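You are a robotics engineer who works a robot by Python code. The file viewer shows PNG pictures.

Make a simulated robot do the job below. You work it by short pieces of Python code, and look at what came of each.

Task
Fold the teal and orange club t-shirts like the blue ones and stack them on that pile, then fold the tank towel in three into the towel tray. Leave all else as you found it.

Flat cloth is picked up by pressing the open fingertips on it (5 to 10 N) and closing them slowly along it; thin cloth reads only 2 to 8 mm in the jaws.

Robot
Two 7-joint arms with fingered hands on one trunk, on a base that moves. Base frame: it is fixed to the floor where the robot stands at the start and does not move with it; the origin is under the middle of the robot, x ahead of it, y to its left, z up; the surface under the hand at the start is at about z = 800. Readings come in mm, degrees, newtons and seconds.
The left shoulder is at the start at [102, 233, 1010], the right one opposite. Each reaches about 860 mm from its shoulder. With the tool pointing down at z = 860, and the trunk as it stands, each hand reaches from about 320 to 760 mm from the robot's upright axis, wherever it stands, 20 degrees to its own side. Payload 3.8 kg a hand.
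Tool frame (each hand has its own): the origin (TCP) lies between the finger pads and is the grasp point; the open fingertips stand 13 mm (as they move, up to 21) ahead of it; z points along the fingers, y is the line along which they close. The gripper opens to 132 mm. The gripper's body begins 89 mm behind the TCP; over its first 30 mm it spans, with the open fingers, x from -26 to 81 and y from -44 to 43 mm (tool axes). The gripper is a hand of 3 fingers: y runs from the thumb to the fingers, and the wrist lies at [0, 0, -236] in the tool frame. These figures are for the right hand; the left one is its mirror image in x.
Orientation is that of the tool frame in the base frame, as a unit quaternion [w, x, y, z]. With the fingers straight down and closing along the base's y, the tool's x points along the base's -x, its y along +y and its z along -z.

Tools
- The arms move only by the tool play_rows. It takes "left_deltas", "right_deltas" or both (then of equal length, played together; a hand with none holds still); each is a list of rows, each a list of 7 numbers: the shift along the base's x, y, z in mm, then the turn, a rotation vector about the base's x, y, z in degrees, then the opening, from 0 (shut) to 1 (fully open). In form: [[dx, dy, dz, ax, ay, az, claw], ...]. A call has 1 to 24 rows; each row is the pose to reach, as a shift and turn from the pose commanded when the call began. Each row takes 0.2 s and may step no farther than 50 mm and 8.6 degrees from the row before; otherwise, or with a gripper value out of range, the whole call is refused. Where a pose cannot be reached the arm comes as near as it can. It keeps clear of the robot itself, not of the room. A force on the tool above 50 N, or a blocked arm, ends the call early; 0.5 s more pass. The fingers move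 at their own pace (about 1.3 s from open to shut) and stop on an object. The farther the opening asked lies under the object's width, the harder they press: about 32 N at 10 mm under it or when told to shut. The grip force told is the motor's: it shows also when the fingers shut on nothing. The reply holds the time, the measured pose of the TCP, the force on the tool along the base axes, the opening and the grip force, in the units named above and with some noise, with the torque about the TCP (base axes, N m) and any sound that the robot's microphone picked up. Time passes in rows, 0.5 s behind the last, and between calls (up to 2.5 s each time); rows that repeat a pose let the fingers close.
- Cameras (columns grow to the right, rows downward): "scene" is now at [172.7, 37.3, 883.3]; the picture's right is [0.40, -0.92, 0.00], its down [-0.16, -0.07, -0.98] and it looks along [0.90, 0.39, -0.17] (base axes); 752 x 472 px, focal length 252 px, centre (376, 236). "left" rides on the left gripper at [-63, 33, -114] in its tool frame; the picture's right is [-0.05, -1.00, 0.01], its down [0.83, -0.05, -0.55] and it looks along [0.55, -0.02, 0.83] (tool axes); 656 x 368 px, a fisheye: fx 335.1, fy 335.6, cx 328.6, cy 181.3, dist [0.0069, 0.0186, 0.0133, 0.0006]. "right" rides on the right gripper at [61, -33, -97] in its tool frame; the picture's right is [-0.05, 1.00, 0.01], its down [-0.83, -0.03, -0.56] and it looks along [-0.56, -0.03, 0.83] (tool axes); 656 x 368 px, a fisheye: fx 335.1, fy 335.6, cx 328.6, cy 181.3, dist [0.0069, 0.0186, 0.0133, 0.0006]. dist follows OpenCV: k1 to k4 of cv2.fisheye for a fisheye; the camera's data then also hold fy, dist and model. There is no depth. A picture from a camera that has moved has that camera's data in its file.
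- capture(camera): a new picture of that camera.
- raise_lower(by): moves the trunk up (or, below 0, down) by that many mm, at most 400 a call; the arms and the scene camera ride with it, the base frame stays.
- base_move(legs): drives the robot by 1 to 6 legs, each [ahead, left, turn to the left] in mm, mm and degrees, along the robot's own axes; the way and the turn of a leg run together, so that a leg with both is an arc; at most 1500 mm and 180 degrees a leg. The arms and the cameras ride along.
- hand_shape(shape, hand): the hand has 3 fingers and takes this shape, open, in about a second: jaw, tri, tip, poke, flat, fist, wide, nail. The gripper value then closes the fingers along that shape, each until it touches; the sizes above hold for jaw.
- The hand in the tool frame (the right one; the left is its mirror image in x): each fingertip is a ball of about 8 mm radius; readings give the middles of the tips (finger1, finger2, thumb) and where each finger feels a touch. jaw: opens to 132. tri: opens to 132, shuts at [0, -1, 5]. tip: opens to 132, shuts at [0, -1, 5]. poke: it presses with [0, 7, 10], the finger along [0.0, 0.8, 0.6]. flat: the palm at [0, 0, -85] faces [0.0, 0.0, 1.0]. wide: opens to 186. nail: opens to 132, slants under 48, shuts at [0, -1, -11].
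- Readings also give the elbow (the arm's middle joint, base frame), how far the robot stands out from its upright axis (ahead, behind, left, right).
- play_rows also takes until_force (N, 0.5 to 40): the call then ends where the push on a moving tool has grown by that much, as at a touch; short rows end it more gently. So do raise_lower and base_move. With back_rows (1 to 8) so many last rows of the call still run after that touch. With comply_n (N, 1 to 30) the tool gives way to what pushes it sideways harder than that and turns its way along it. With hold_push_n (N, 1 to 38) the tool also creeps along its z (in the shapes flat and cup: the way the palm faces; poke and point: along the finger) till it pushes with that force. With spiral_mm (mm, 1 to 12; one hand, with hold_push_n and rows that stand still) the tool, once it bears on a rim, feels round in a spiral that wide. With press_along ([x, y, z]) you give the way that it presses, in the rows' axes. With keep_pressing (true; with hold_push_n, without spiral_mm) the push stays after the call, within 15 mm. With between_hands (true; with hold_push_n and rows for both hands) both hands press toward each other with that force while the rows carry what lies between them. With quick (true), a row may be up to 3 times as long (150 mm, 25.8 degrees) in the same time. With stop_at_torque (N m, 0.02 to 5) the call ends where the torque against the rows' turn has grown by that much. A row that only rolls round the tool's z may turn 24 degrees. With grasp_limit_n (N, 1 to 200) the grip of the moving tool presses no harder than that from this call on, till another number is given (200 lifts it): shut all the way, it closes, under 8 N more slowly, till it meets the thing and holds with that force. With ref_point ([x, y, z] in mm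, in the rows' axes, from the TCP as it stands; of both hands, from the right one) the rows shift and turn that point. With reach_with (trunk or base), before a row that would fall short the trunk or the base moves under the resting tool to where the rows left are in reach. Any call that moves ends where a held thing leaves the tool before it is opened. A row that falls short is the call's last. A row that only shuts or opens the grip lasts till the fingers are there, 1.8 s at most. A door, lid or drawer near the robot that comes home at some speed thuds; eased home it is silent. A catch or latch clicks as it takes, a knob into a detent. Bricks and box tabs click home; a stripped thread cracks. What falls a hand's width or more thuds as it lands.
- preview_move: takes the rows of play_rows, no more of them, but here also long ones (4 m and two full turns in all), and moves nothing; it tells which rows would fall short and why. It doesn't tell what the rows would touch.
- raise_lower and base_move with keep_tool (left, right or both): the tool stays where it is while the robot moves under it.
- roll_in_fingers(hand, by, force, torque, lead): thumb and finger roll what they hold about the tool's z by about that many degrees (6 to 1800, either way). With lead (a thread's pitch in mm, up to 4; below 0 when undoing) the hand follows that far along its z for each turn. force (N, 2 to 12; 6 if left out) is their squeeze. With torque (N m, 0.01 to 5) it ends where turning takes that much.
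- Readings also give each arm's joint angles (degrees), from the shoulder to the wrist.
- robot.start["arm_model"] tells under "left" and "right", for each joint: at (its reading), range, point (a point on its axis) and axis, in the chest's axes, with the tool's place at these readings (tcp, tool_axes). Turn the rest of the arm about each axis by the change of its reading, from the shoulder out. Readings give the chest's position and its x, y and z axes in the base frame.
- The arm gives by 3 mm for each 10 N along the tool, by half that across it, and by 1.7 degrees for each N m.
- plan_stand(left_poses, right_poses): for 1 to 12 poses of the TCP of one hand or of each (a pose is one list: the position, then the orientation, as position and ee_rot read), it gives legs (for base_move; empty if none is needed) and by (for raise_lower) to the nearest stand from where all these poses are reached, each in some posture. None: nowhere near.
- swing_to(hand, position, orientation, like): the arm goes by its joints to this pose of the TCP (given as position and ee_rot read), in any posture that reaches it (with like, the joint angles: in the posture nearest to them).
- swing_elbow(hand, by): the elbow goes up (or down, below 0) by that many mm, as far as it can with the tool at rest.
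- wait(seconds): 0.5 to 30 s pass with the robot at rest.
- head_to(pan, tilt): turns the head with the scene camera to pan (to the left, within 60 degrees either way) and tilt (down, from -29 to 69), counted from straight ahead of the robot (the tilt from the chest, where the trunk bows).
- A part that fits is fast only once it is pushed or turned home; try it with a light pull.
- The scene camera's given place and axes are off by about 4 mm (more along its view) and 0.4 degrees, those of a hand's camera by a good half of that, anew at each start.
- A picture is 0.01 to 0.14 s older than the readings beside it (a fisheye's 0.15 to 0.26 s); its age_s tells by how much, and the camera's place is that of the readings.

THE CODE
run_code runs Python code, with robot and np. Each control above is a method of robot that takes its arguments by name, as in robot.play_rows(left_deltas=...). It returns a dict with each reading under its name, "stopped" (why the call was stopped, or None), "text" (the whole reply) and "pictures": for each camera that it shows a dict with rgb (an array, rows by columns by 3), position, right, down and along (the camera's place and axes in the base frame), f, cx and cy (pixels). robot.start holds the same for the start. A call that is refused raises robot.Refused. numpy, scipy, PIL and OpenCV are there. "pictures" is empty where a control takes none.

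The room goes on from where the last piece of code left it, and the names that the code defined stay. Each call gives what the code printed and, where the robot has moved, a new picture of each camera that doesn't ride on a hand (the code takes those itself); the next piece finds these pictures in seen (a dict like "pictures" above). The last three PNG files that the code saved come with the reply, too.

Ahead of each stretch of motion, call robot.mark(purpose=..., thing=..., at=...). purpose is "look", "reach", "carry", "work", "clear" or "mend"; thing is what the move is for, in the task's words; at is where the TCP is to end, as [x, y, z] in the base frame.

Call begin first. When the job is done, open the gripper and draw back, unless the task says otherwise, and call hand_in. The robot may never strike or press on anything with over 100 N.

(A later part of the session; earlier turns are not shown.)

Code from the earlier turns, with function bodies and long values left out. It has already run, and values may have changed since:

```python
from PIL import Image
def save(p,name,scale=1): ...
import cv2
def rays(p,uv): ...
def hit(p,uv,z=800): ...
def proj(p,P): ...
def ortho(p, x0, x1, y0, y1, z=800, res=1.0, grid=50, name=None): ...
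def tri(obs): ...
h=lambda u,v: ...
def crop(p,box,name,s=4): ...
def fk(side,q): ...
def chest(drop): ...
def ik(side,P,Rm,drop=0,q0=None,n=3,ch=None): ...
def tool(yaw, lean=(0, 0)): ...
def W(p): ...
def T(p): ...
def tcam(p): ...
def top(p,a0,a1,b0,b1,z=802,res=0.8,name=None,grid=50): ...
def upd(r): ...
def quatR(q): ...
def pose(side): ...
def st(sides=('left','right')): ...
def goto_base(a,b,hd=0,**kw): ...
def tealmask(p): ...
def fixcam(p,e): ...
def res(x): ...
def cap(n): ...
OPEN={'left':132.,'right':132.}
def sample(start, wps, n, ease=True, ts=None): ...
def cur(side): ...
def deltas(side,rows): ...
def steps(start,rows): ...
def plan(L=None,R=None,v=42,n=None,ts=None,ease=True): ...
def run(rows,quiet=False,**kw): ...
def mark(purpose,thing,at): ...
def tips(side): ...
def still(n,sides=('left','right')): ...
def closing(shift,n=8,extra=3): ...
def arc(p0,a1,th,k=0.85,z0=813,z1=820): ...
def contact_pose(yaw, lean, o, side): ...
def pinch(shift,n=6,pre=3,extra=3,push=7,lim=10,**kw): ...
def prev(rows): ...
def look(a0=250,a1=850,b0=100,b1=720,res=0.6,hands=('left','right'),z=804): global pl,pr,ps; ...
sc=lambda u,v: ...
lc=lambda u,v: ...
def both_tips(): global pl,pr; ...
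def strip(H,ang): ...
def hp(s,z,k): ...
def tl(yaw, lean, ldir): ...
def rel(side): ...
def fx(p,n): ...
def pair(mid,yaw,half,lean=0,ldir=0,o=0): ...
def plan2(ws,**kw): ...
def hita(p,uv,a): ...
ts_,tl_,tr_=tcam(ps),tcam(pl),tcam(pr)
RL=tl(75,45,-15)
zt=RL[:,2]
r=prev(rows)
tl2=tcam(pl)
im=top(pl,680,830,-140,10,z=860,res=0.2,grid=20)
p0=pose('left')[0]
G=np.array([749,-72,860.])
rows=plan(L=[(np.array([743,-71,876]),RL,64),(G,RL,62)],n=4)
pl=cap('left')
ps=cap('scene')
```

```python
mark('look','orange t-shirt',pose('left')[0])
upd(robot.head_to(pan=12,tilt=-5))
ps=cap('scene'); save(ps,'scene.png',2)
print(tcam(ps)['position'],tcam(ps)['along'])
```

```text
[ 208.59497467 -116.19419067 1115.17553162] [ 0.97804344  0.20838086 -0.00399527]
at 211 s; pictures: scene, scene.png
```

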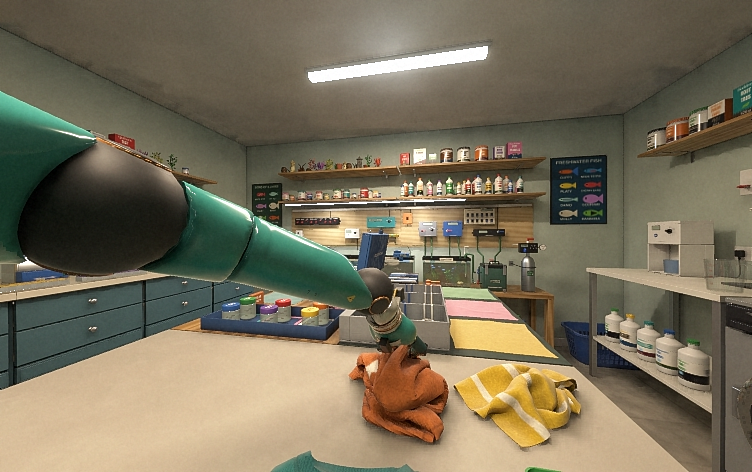

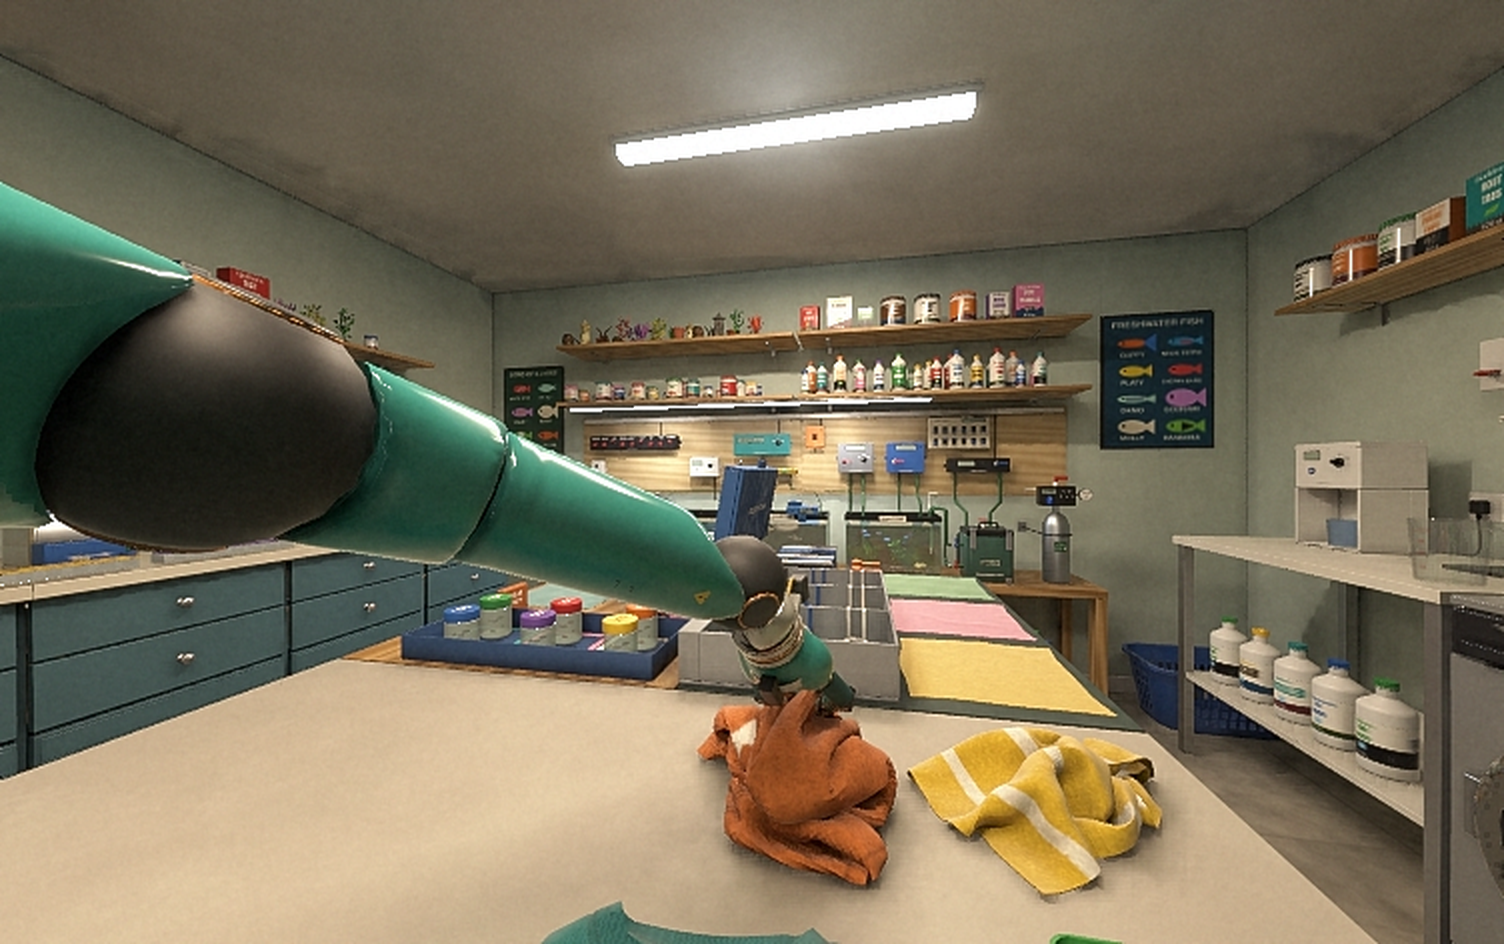

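```python
mark('carry','orange t-shirt',[690,130,1430])
rows=plan(L=[(np.array([735,-50,980]),tl(78,50,-12),0),(np.array([715,20,1200]),tl(85,62,-5),0),(np.array([690,130,1430]),tl(90,78,0),0)],v=40)
r=prev(rows)
if 'every row is in reach' in r['text']:
    run(rows)
    ps=cap('scene'); pl=cap('left'); save(ps,'scene.png',2); save(pl,'left.png',2)
```

```text
preview 19 rows: every row is in reach
left joints allow a turn about the tool's z of: [140.0, -250.0]
t 214.9 stopped None base [16.0, -135.7, 4.7]
left [ 689.9  130.9 1429.8] yaw 89.8 z [ 0.98 -0.   -0.22] F [-0.2  0.3 -0.3] open 6.2 grip 16.0 q [125, 70, -87, 80, -116, 49, -38]
at 215 s; pictures: scene, scene.png, left.png
```

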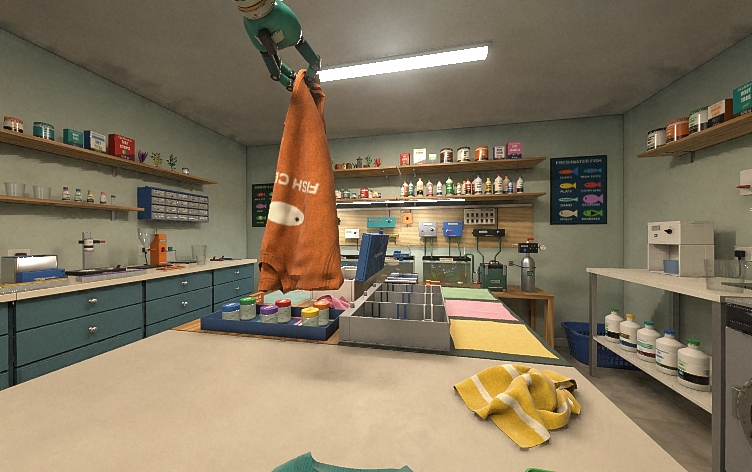

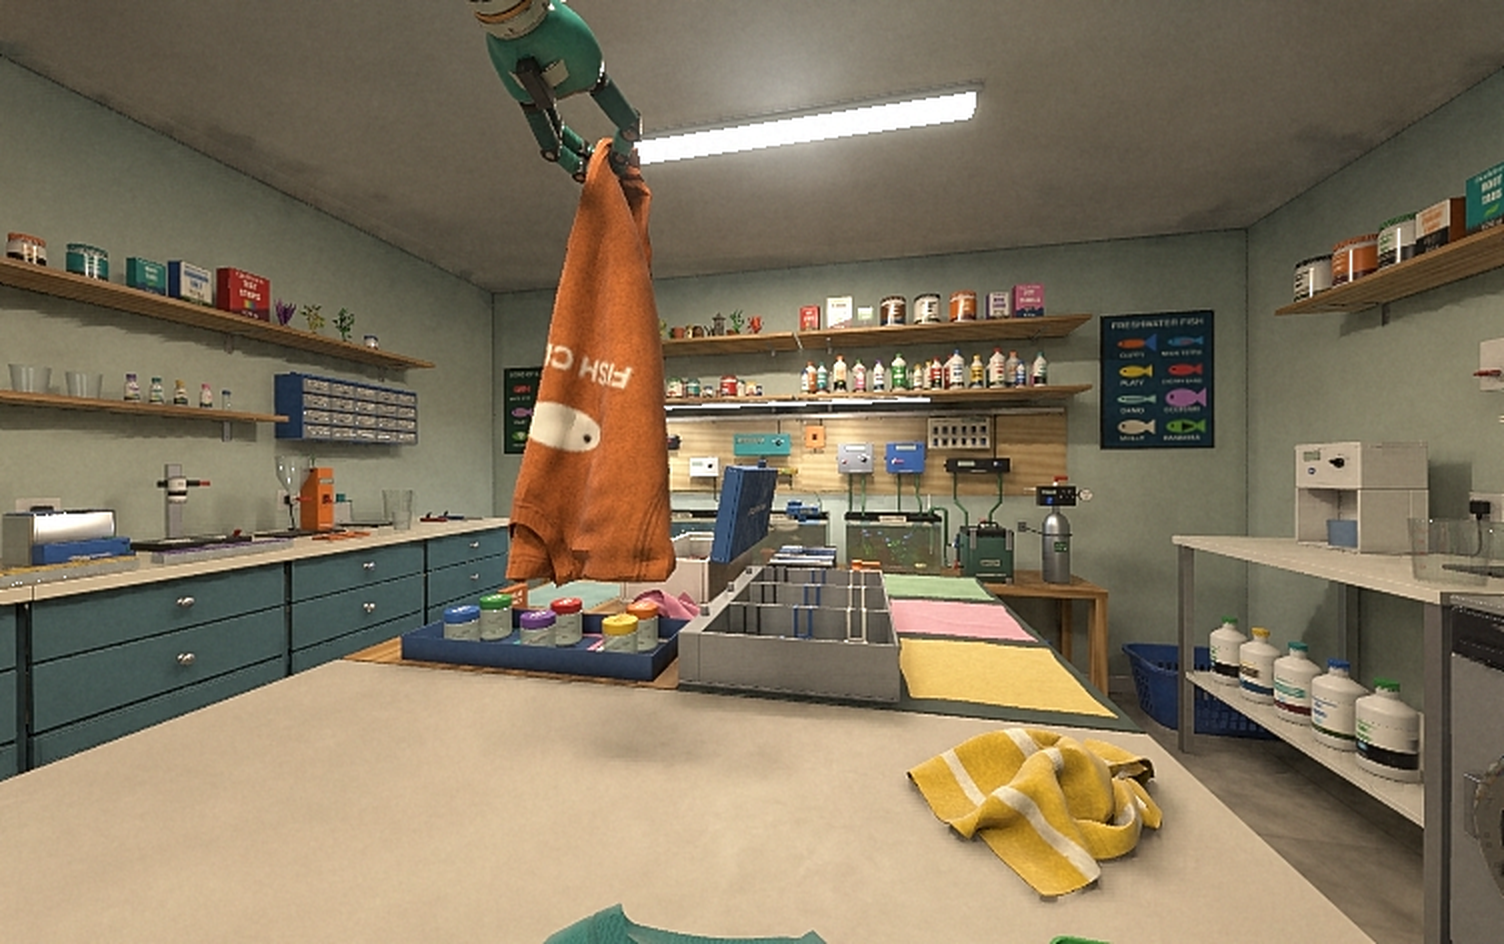

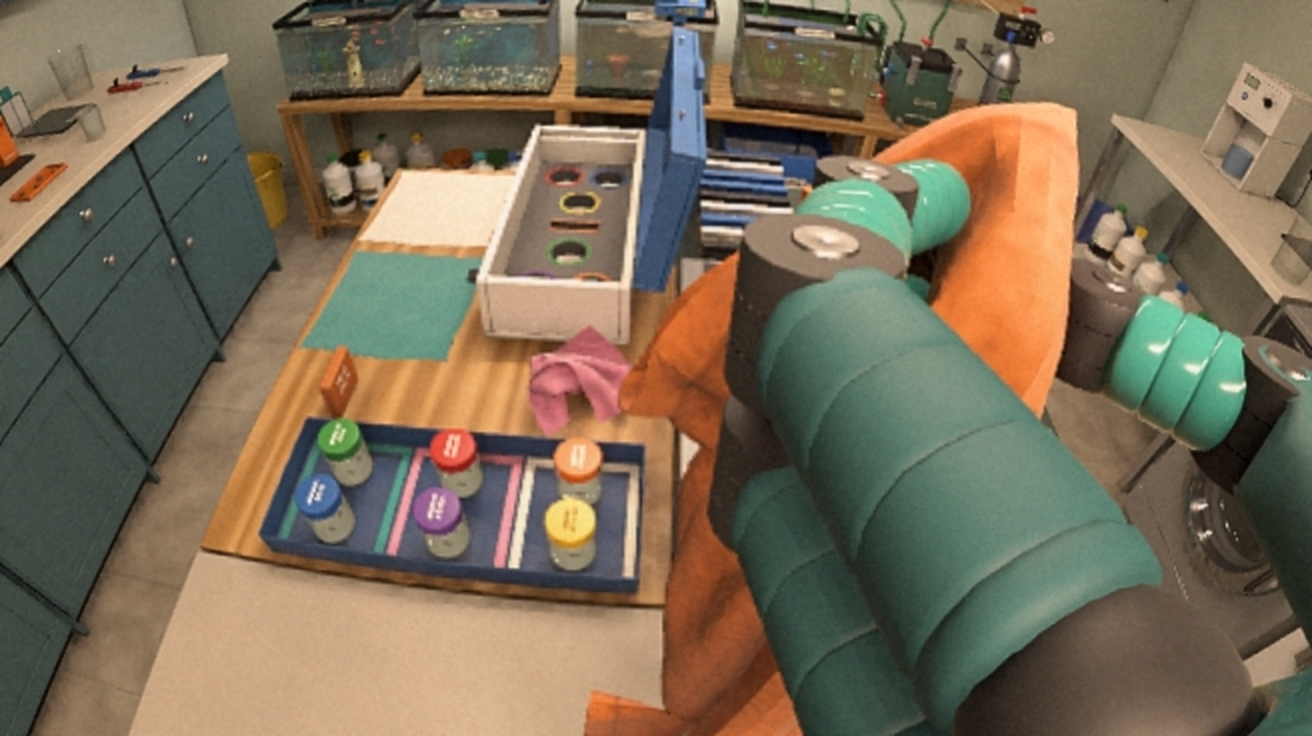

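```python
mark('carry','orange t-shirt',[445,480,1325])
goto_base(0,400)
st(('left',))
p0=pose('left')[0]
rows=plan(L=[(np.array([560,600,1380]),tl(115,40,0),0),(np.array([460,520,1330]),tl(175,5,0),0),(np.array([445,480,1325]),tl(265,0,0),0)],v=30)
r=prev(rows) if len(rows['left'])<=24 else None
print(len(rows['left']))
```

```text
t 220.8 stopped None base [-36.4, 402.3, 4.7]
left [ 683.5  667.3 1430.6] yaw 90.0 z [ 0.98  0.   -0.22] F [-0.6  0.1 -0.4] open 6.2 grip 15.6 q [125, 70, -87, 80, -116, 49, -38]
32
at 221 s; pictures: scene
```

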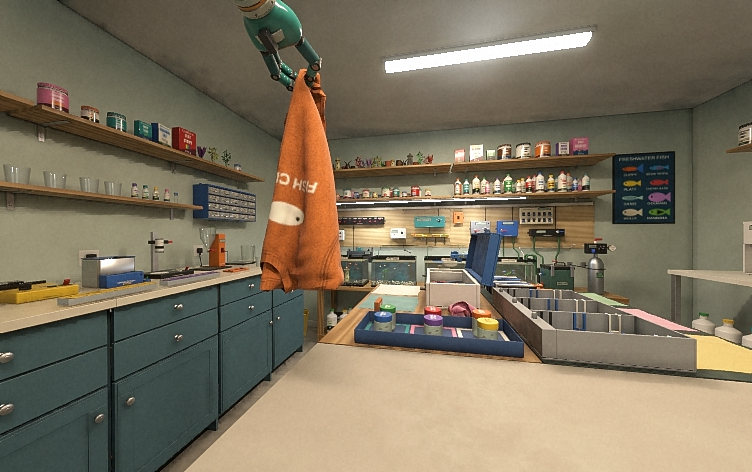

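```python
r=prev(rows)
if 'every row is in reach' in r['text']:
    run(rows)
    ps=cap('scene'); pr=cap('right'); save(ps,'scene.png',2); save(pr,'right.png',2)
```

```text
preview 32 rows: every row is in reach
left joints allow a turn about the tool's z of: [300.0, -60.0]
t 230.2 stopped None base [-36.4, 402.4, 4.7]
left [ 445.4  480.  1325.7] yaw -95.2 z [ 0.    0.01 -1.  ] F [0.3 0.8 0.4] open 5.8 grip 16.1 q [145, 40, -105, 56, -41, 107, 128]
at 230 s; pictures: scene, scene.png, right.png
```

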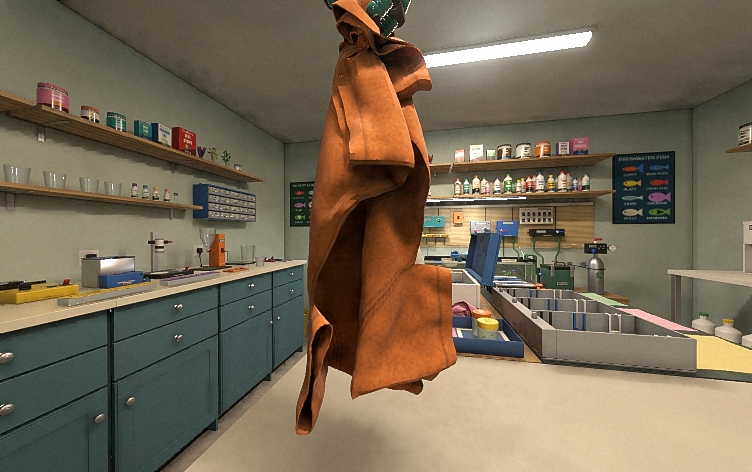

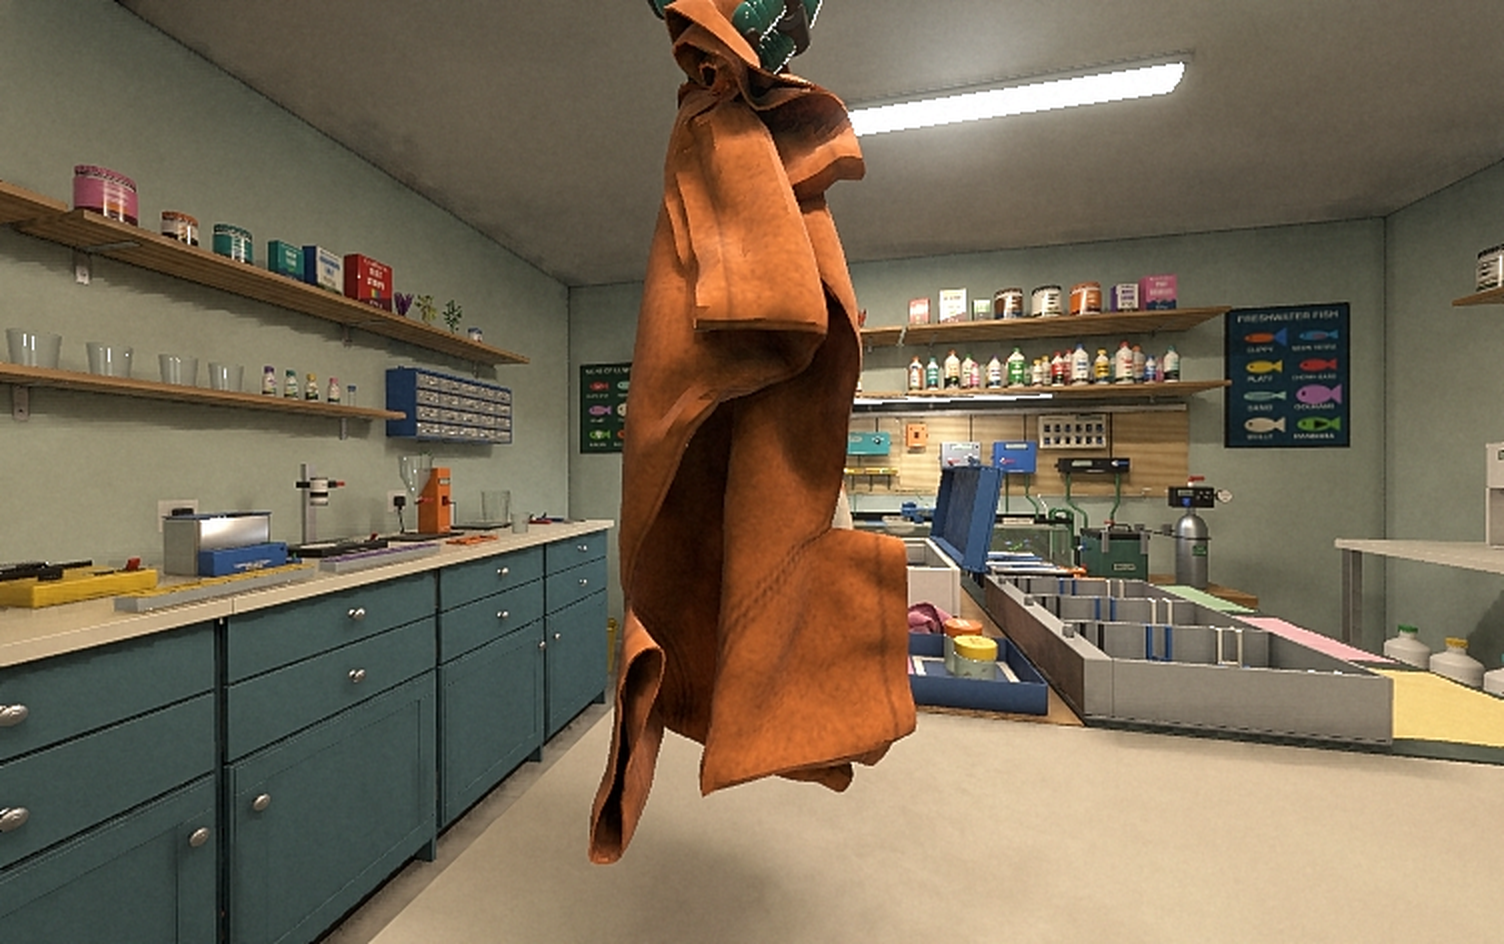

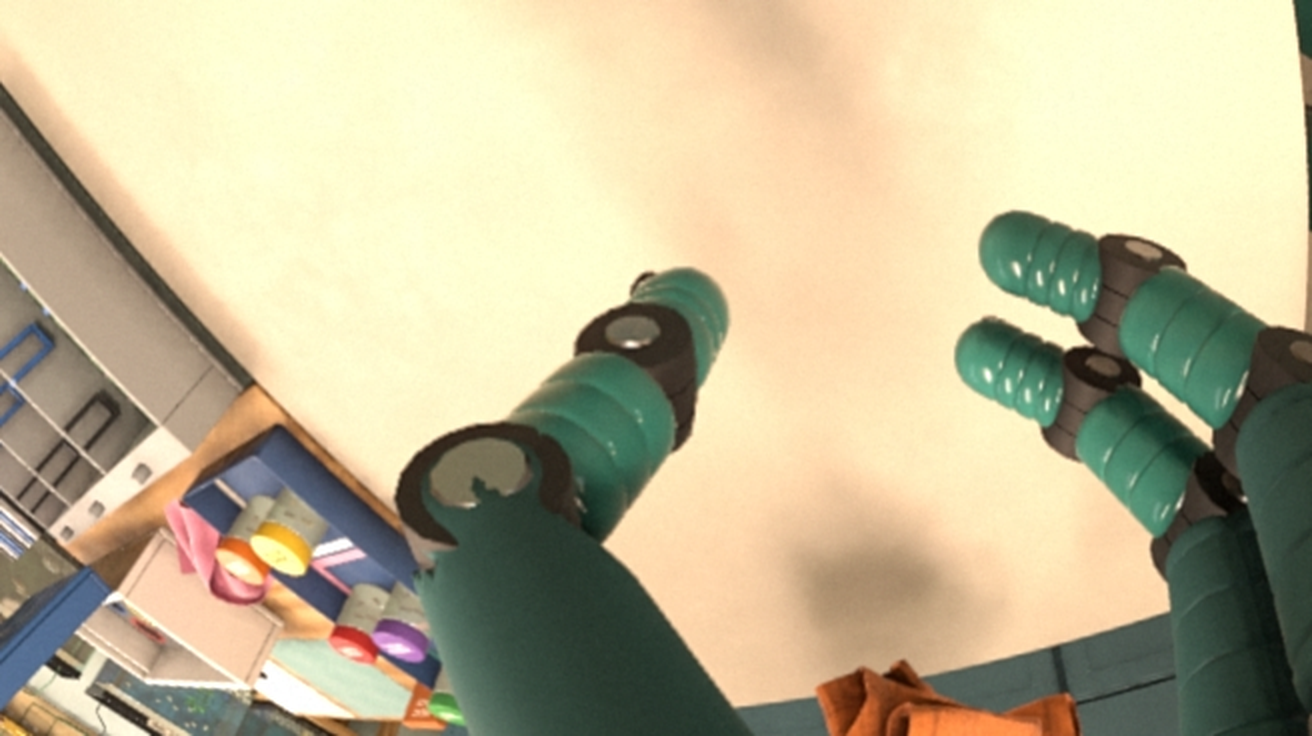

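```python
ts_,tr_=tcam(ps),tcam(pr)
print('sleeve L',tri([(ts_,h(605,862)),(tr_,h(1076,702))]),'neck',tri([(ts_,h(848,790)),(tr_,h(820,688))]))
mark('work','orange t-shirt',[715,490,880])
rows=plan(L=[(np.array([390,460,1220]),tl(232,0,0),0),(np.array([500,455,1095]),tl(222,10,0),0),(np.array([620,465,978]),tl(220,28,0),0),(np.array([715,480,880]),tl(220,42,0),0)],v=32)
r=prev(rows)
```

```text
sleeve L (array([410. , 533.5, 940.2]), [0.1, 0.1]) neck (array([545.2, 431.9, 922.1]), [17.4, 17.4])
preview 30 rows: every row is in reach
at 231 s; pictures: scene
```

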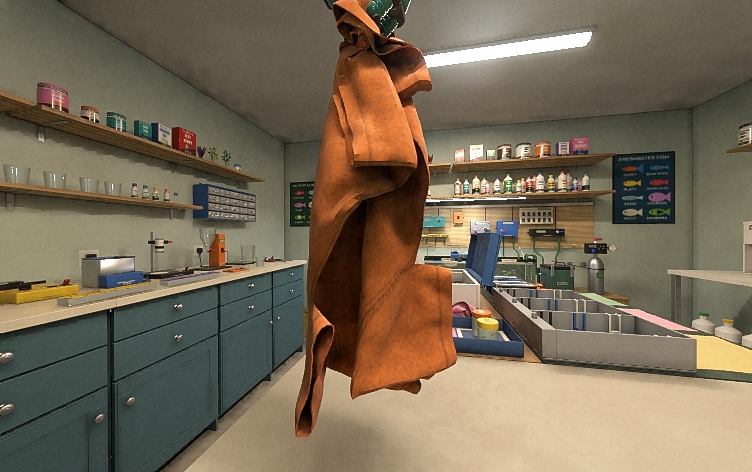

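```python
st(); print(OPEN, len(rows['left']), np.round(rows['left'][0][0]), np.round(rows['left'][-1][0]))
ps=cap('scene'); save(ps,'scene.png',1)
```

```text
t 230.2 stopped None base [-36.4, 402.4, 4.7]
left [ 445.4  480.  1325.7] yaw -95.2 z [ 0.    0.01 -1.  ] F [0.3 0.8 0.4] open 5.8 grip 16.1 q [145, 40, -105, 56, -41, 107, 128]
right [ 433.4  145.4 1009.6] yaw 149.8 z [ 0.18 -0.   -0.98] F [-1.  -0.7  0.5] open 44.8 grip 0.0 q [81, 77, -63, 117, 89, -86, -91]
{'left': 0.0, 'right': 46.0} 30 [ 435.  478. 1319.] [715. 480. 880.]
at 232 s; pictures: scene.png
```

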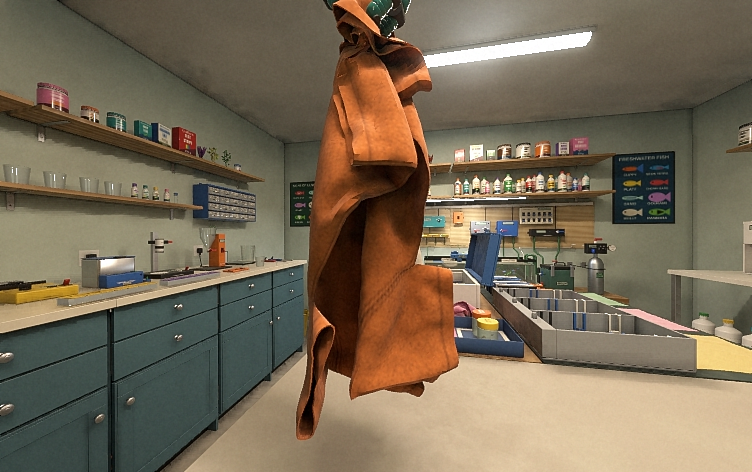

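```python
st(('left',))
if pose('left')[0][2]>1300:
    mark('work','orange t-shirt',[715,480,880])
    rows=plan(L=[(np.array([390,460,1215]),tl(232,0,0),0),(np.array([500,455,1090]),tl(222,10,0),0),(np.array([620,465,975]),tl(220,28,0),0),(np.array([715,480,875]),tl(220,42,0),0)],v=32)
    run(rows)
    upd(robot.head_to(pan=4,tilt=42))
ps=cap('scene'); pr=cap('right'); save(ps,'scene.png',2); save(pr,'right.png',2)
top(ps,200,850,130,760,z=810,res=0.7,name='a.png');
```

```text
t 230.2 stopped None base [-36.4, 402.4, 4.7]
left [ 445.4  480.  1325.7] yaw -95.2 z [ 0.    0.01 -1.  ] F [0.3 0.8 0.4] open 5.8 grip 16.1 q [145, 40, -105, 56, -41, 107, 128]
left joints allow a turn about the tool's z of: [290.0, -60.0]
t 239.4 stopped None base [-36.4, 402.4, 4.7]
left [715.3 480.9 875.5] yaw -131.6 z [ 0.67 -0.   -0.74] F [-0.3  0.4  0. ] open 5.6 grip 16.0 q [101, 22, -122, 55, -106, 32, 119]
at 241 s; pictures: scene, scene.png, right.png, a.png
```

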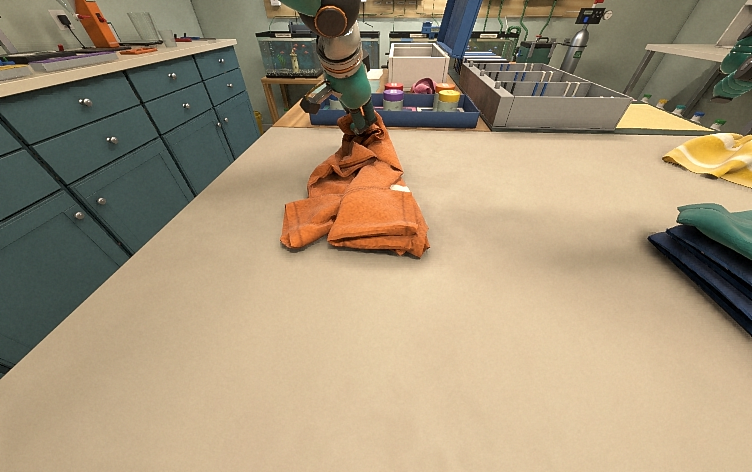

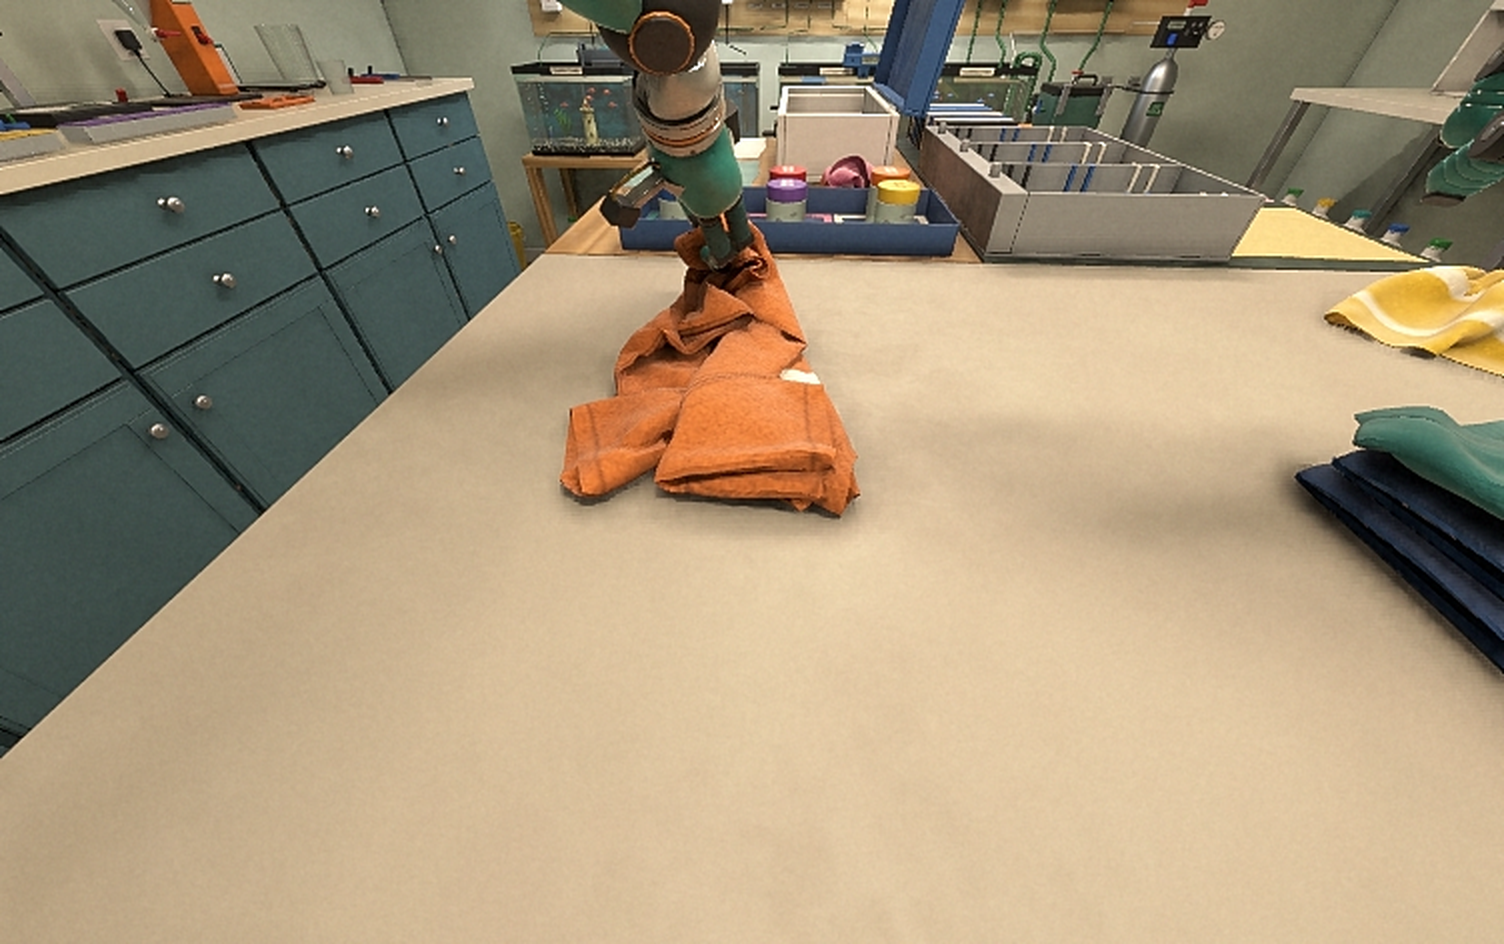

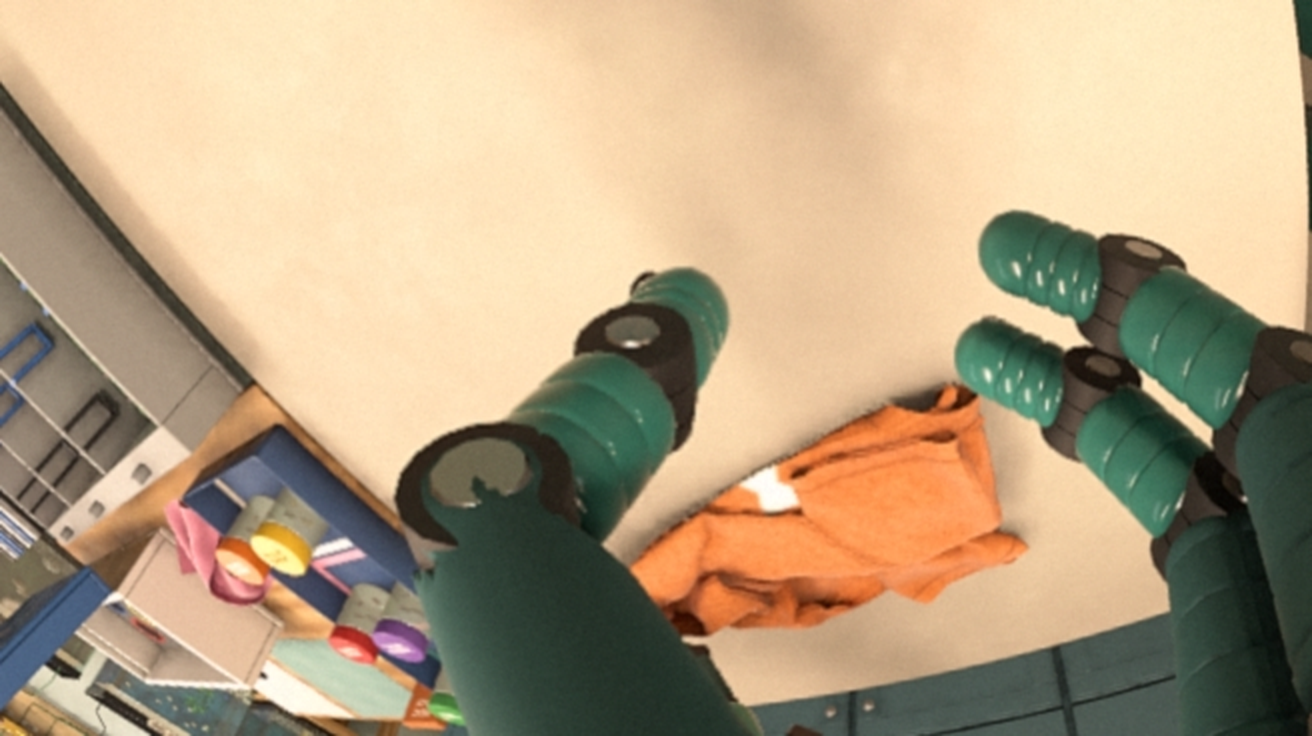

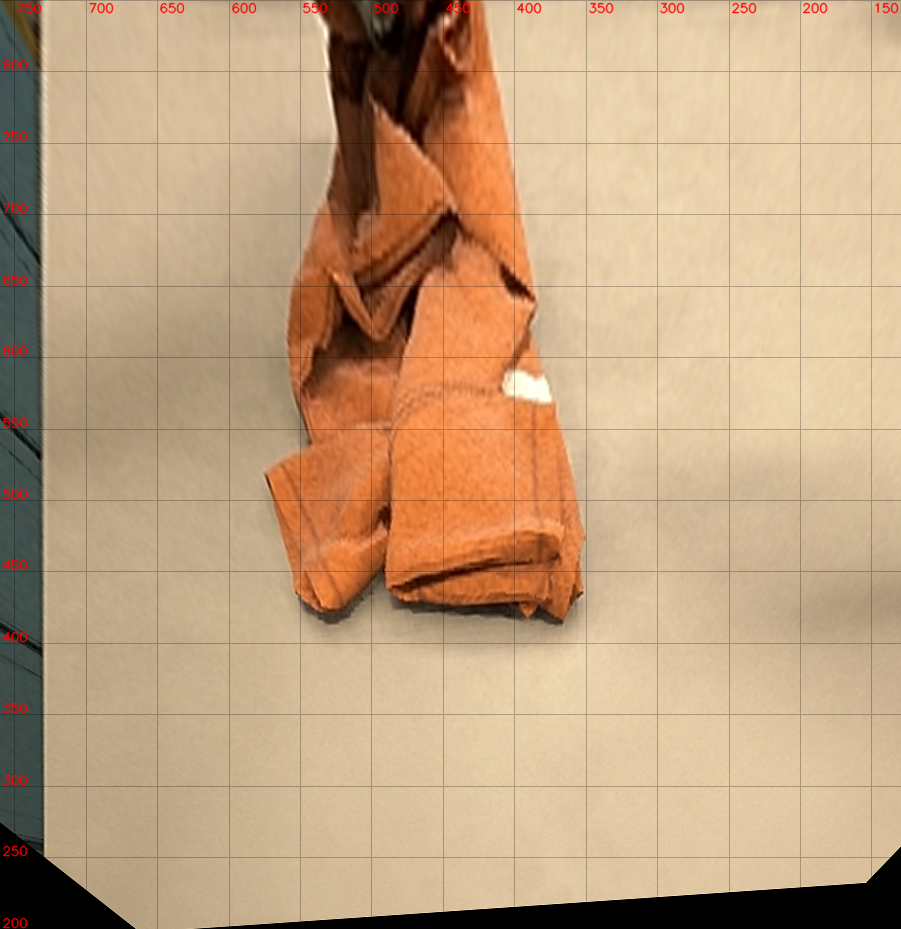

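```python
ts_,tr_=tcam(ps),tcam(pr)
crop(ps,(265,165,445,275),'a.png',7); crop(pr,(340,180,530,320),'b.png',6)
print('R tip',tri([(ts_,h(835,450)),(tr_,h(958,438))]),'R under',tri([(ts_,h(824,385)),(tr_,h(787,479))]),'R shoulder',tri([(ts_,h(657,480)),(tr_,h(1001,520))]))
print('L tip',tri([(ts_,h(565,488)),(tr_,h(1028,547))]),'L under',tri([(ts_,h(571,408)),(tr_,h(930,602))]))
```

```text
R tip (array([442.1, 368.8, 836.7]), [4.0, 4.0]) R under (array([552.3, 372. , 819. ]), [0.0, 0.0]) R shoulder (array([433.7, 485.2, 814.6]), [1.3, 1.3])
L tip (array([422.1, 542.5, 810.1]), [5.0, 5.0]) L under (array([509.6, 569. , 815.5]), [1.1, 1.1])
at 241 s; pictures: a.png, b.png
```

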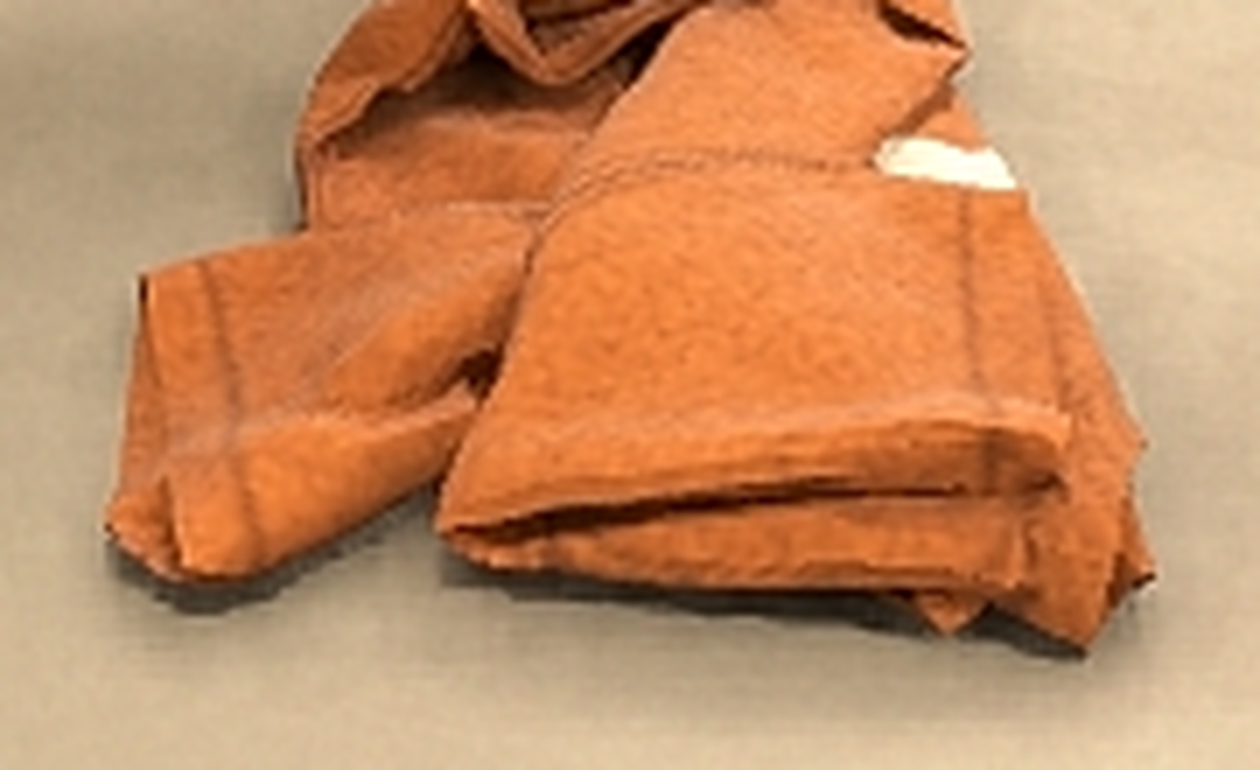

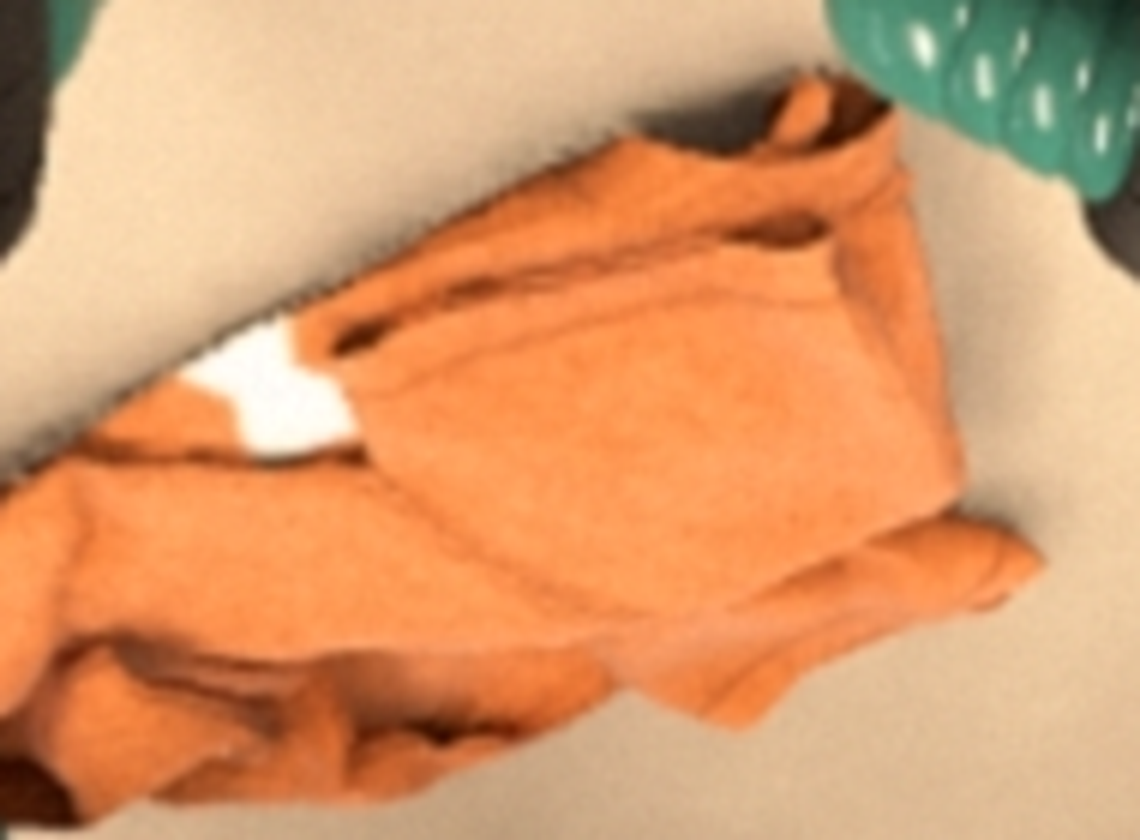

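```python
mark('clear','orange t-shirt',[660,485,935])
p,Rm,o=cur('left')
rows=plan(L=[(p+[0,0,-8],Rm,30),(p+[-8,0,2],Rm,46),(p+[-55,5,62],tl(218,34,0),46)],n=7,ts=[0.3,0.5,1],ease=False)
run(rows,quiet=True)
mark('reach','orange t-shirt',[440,530,865])
rows=plan(L=[(np.array([520,525,935]),tl(208,10,0),46),(np.array([440,531,868]),tl(203,0,0),46)],R=[(np.array([450,300,950]),tl(170,3,0),44),(np.array([460,388,880]),tl(180,0,0),42)])
r=prev(rows)
if 'every row is in reach' in r['text']:
    run(rows)
    ps=cap('scene'); pl=cap('left'); pr=cap('right')
    crop(ps,(250,130,470,290),'a.png',6); save(pl,'left.png',2); save(pr,'right.png',2)
```

```text
left joints allow a turn about the tool's z of: [280.0, -60.0]
preview 8 rows: every row is in reach
left joints allow a turn about the tool's z of: [260.0, -100.0]
right joints allow a turn about the tool's z of: [290.0, -60.0]
t 244.8 stopped None base [-36.4, 402.4, 4.7]
left [440.3 530.2 868.1] yaw -156.9 z [ 0.   -0.01 -1.  ] F [0.2 0.3 1.3] open 45.4 grip 0.1 q [109, 46, -117, 100, -76, 51, 89]
right [459.8 388.5 880.9] yaw 179.8 z [-0.   -0.01 -1.  ] F [-0.5 -1.   0.8] open 42.1 grip 0.1 q [84, 29, -74, 84, 82, -86, -108]
at 245 s; pictures: scene, a.png, left.png, right.png
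```

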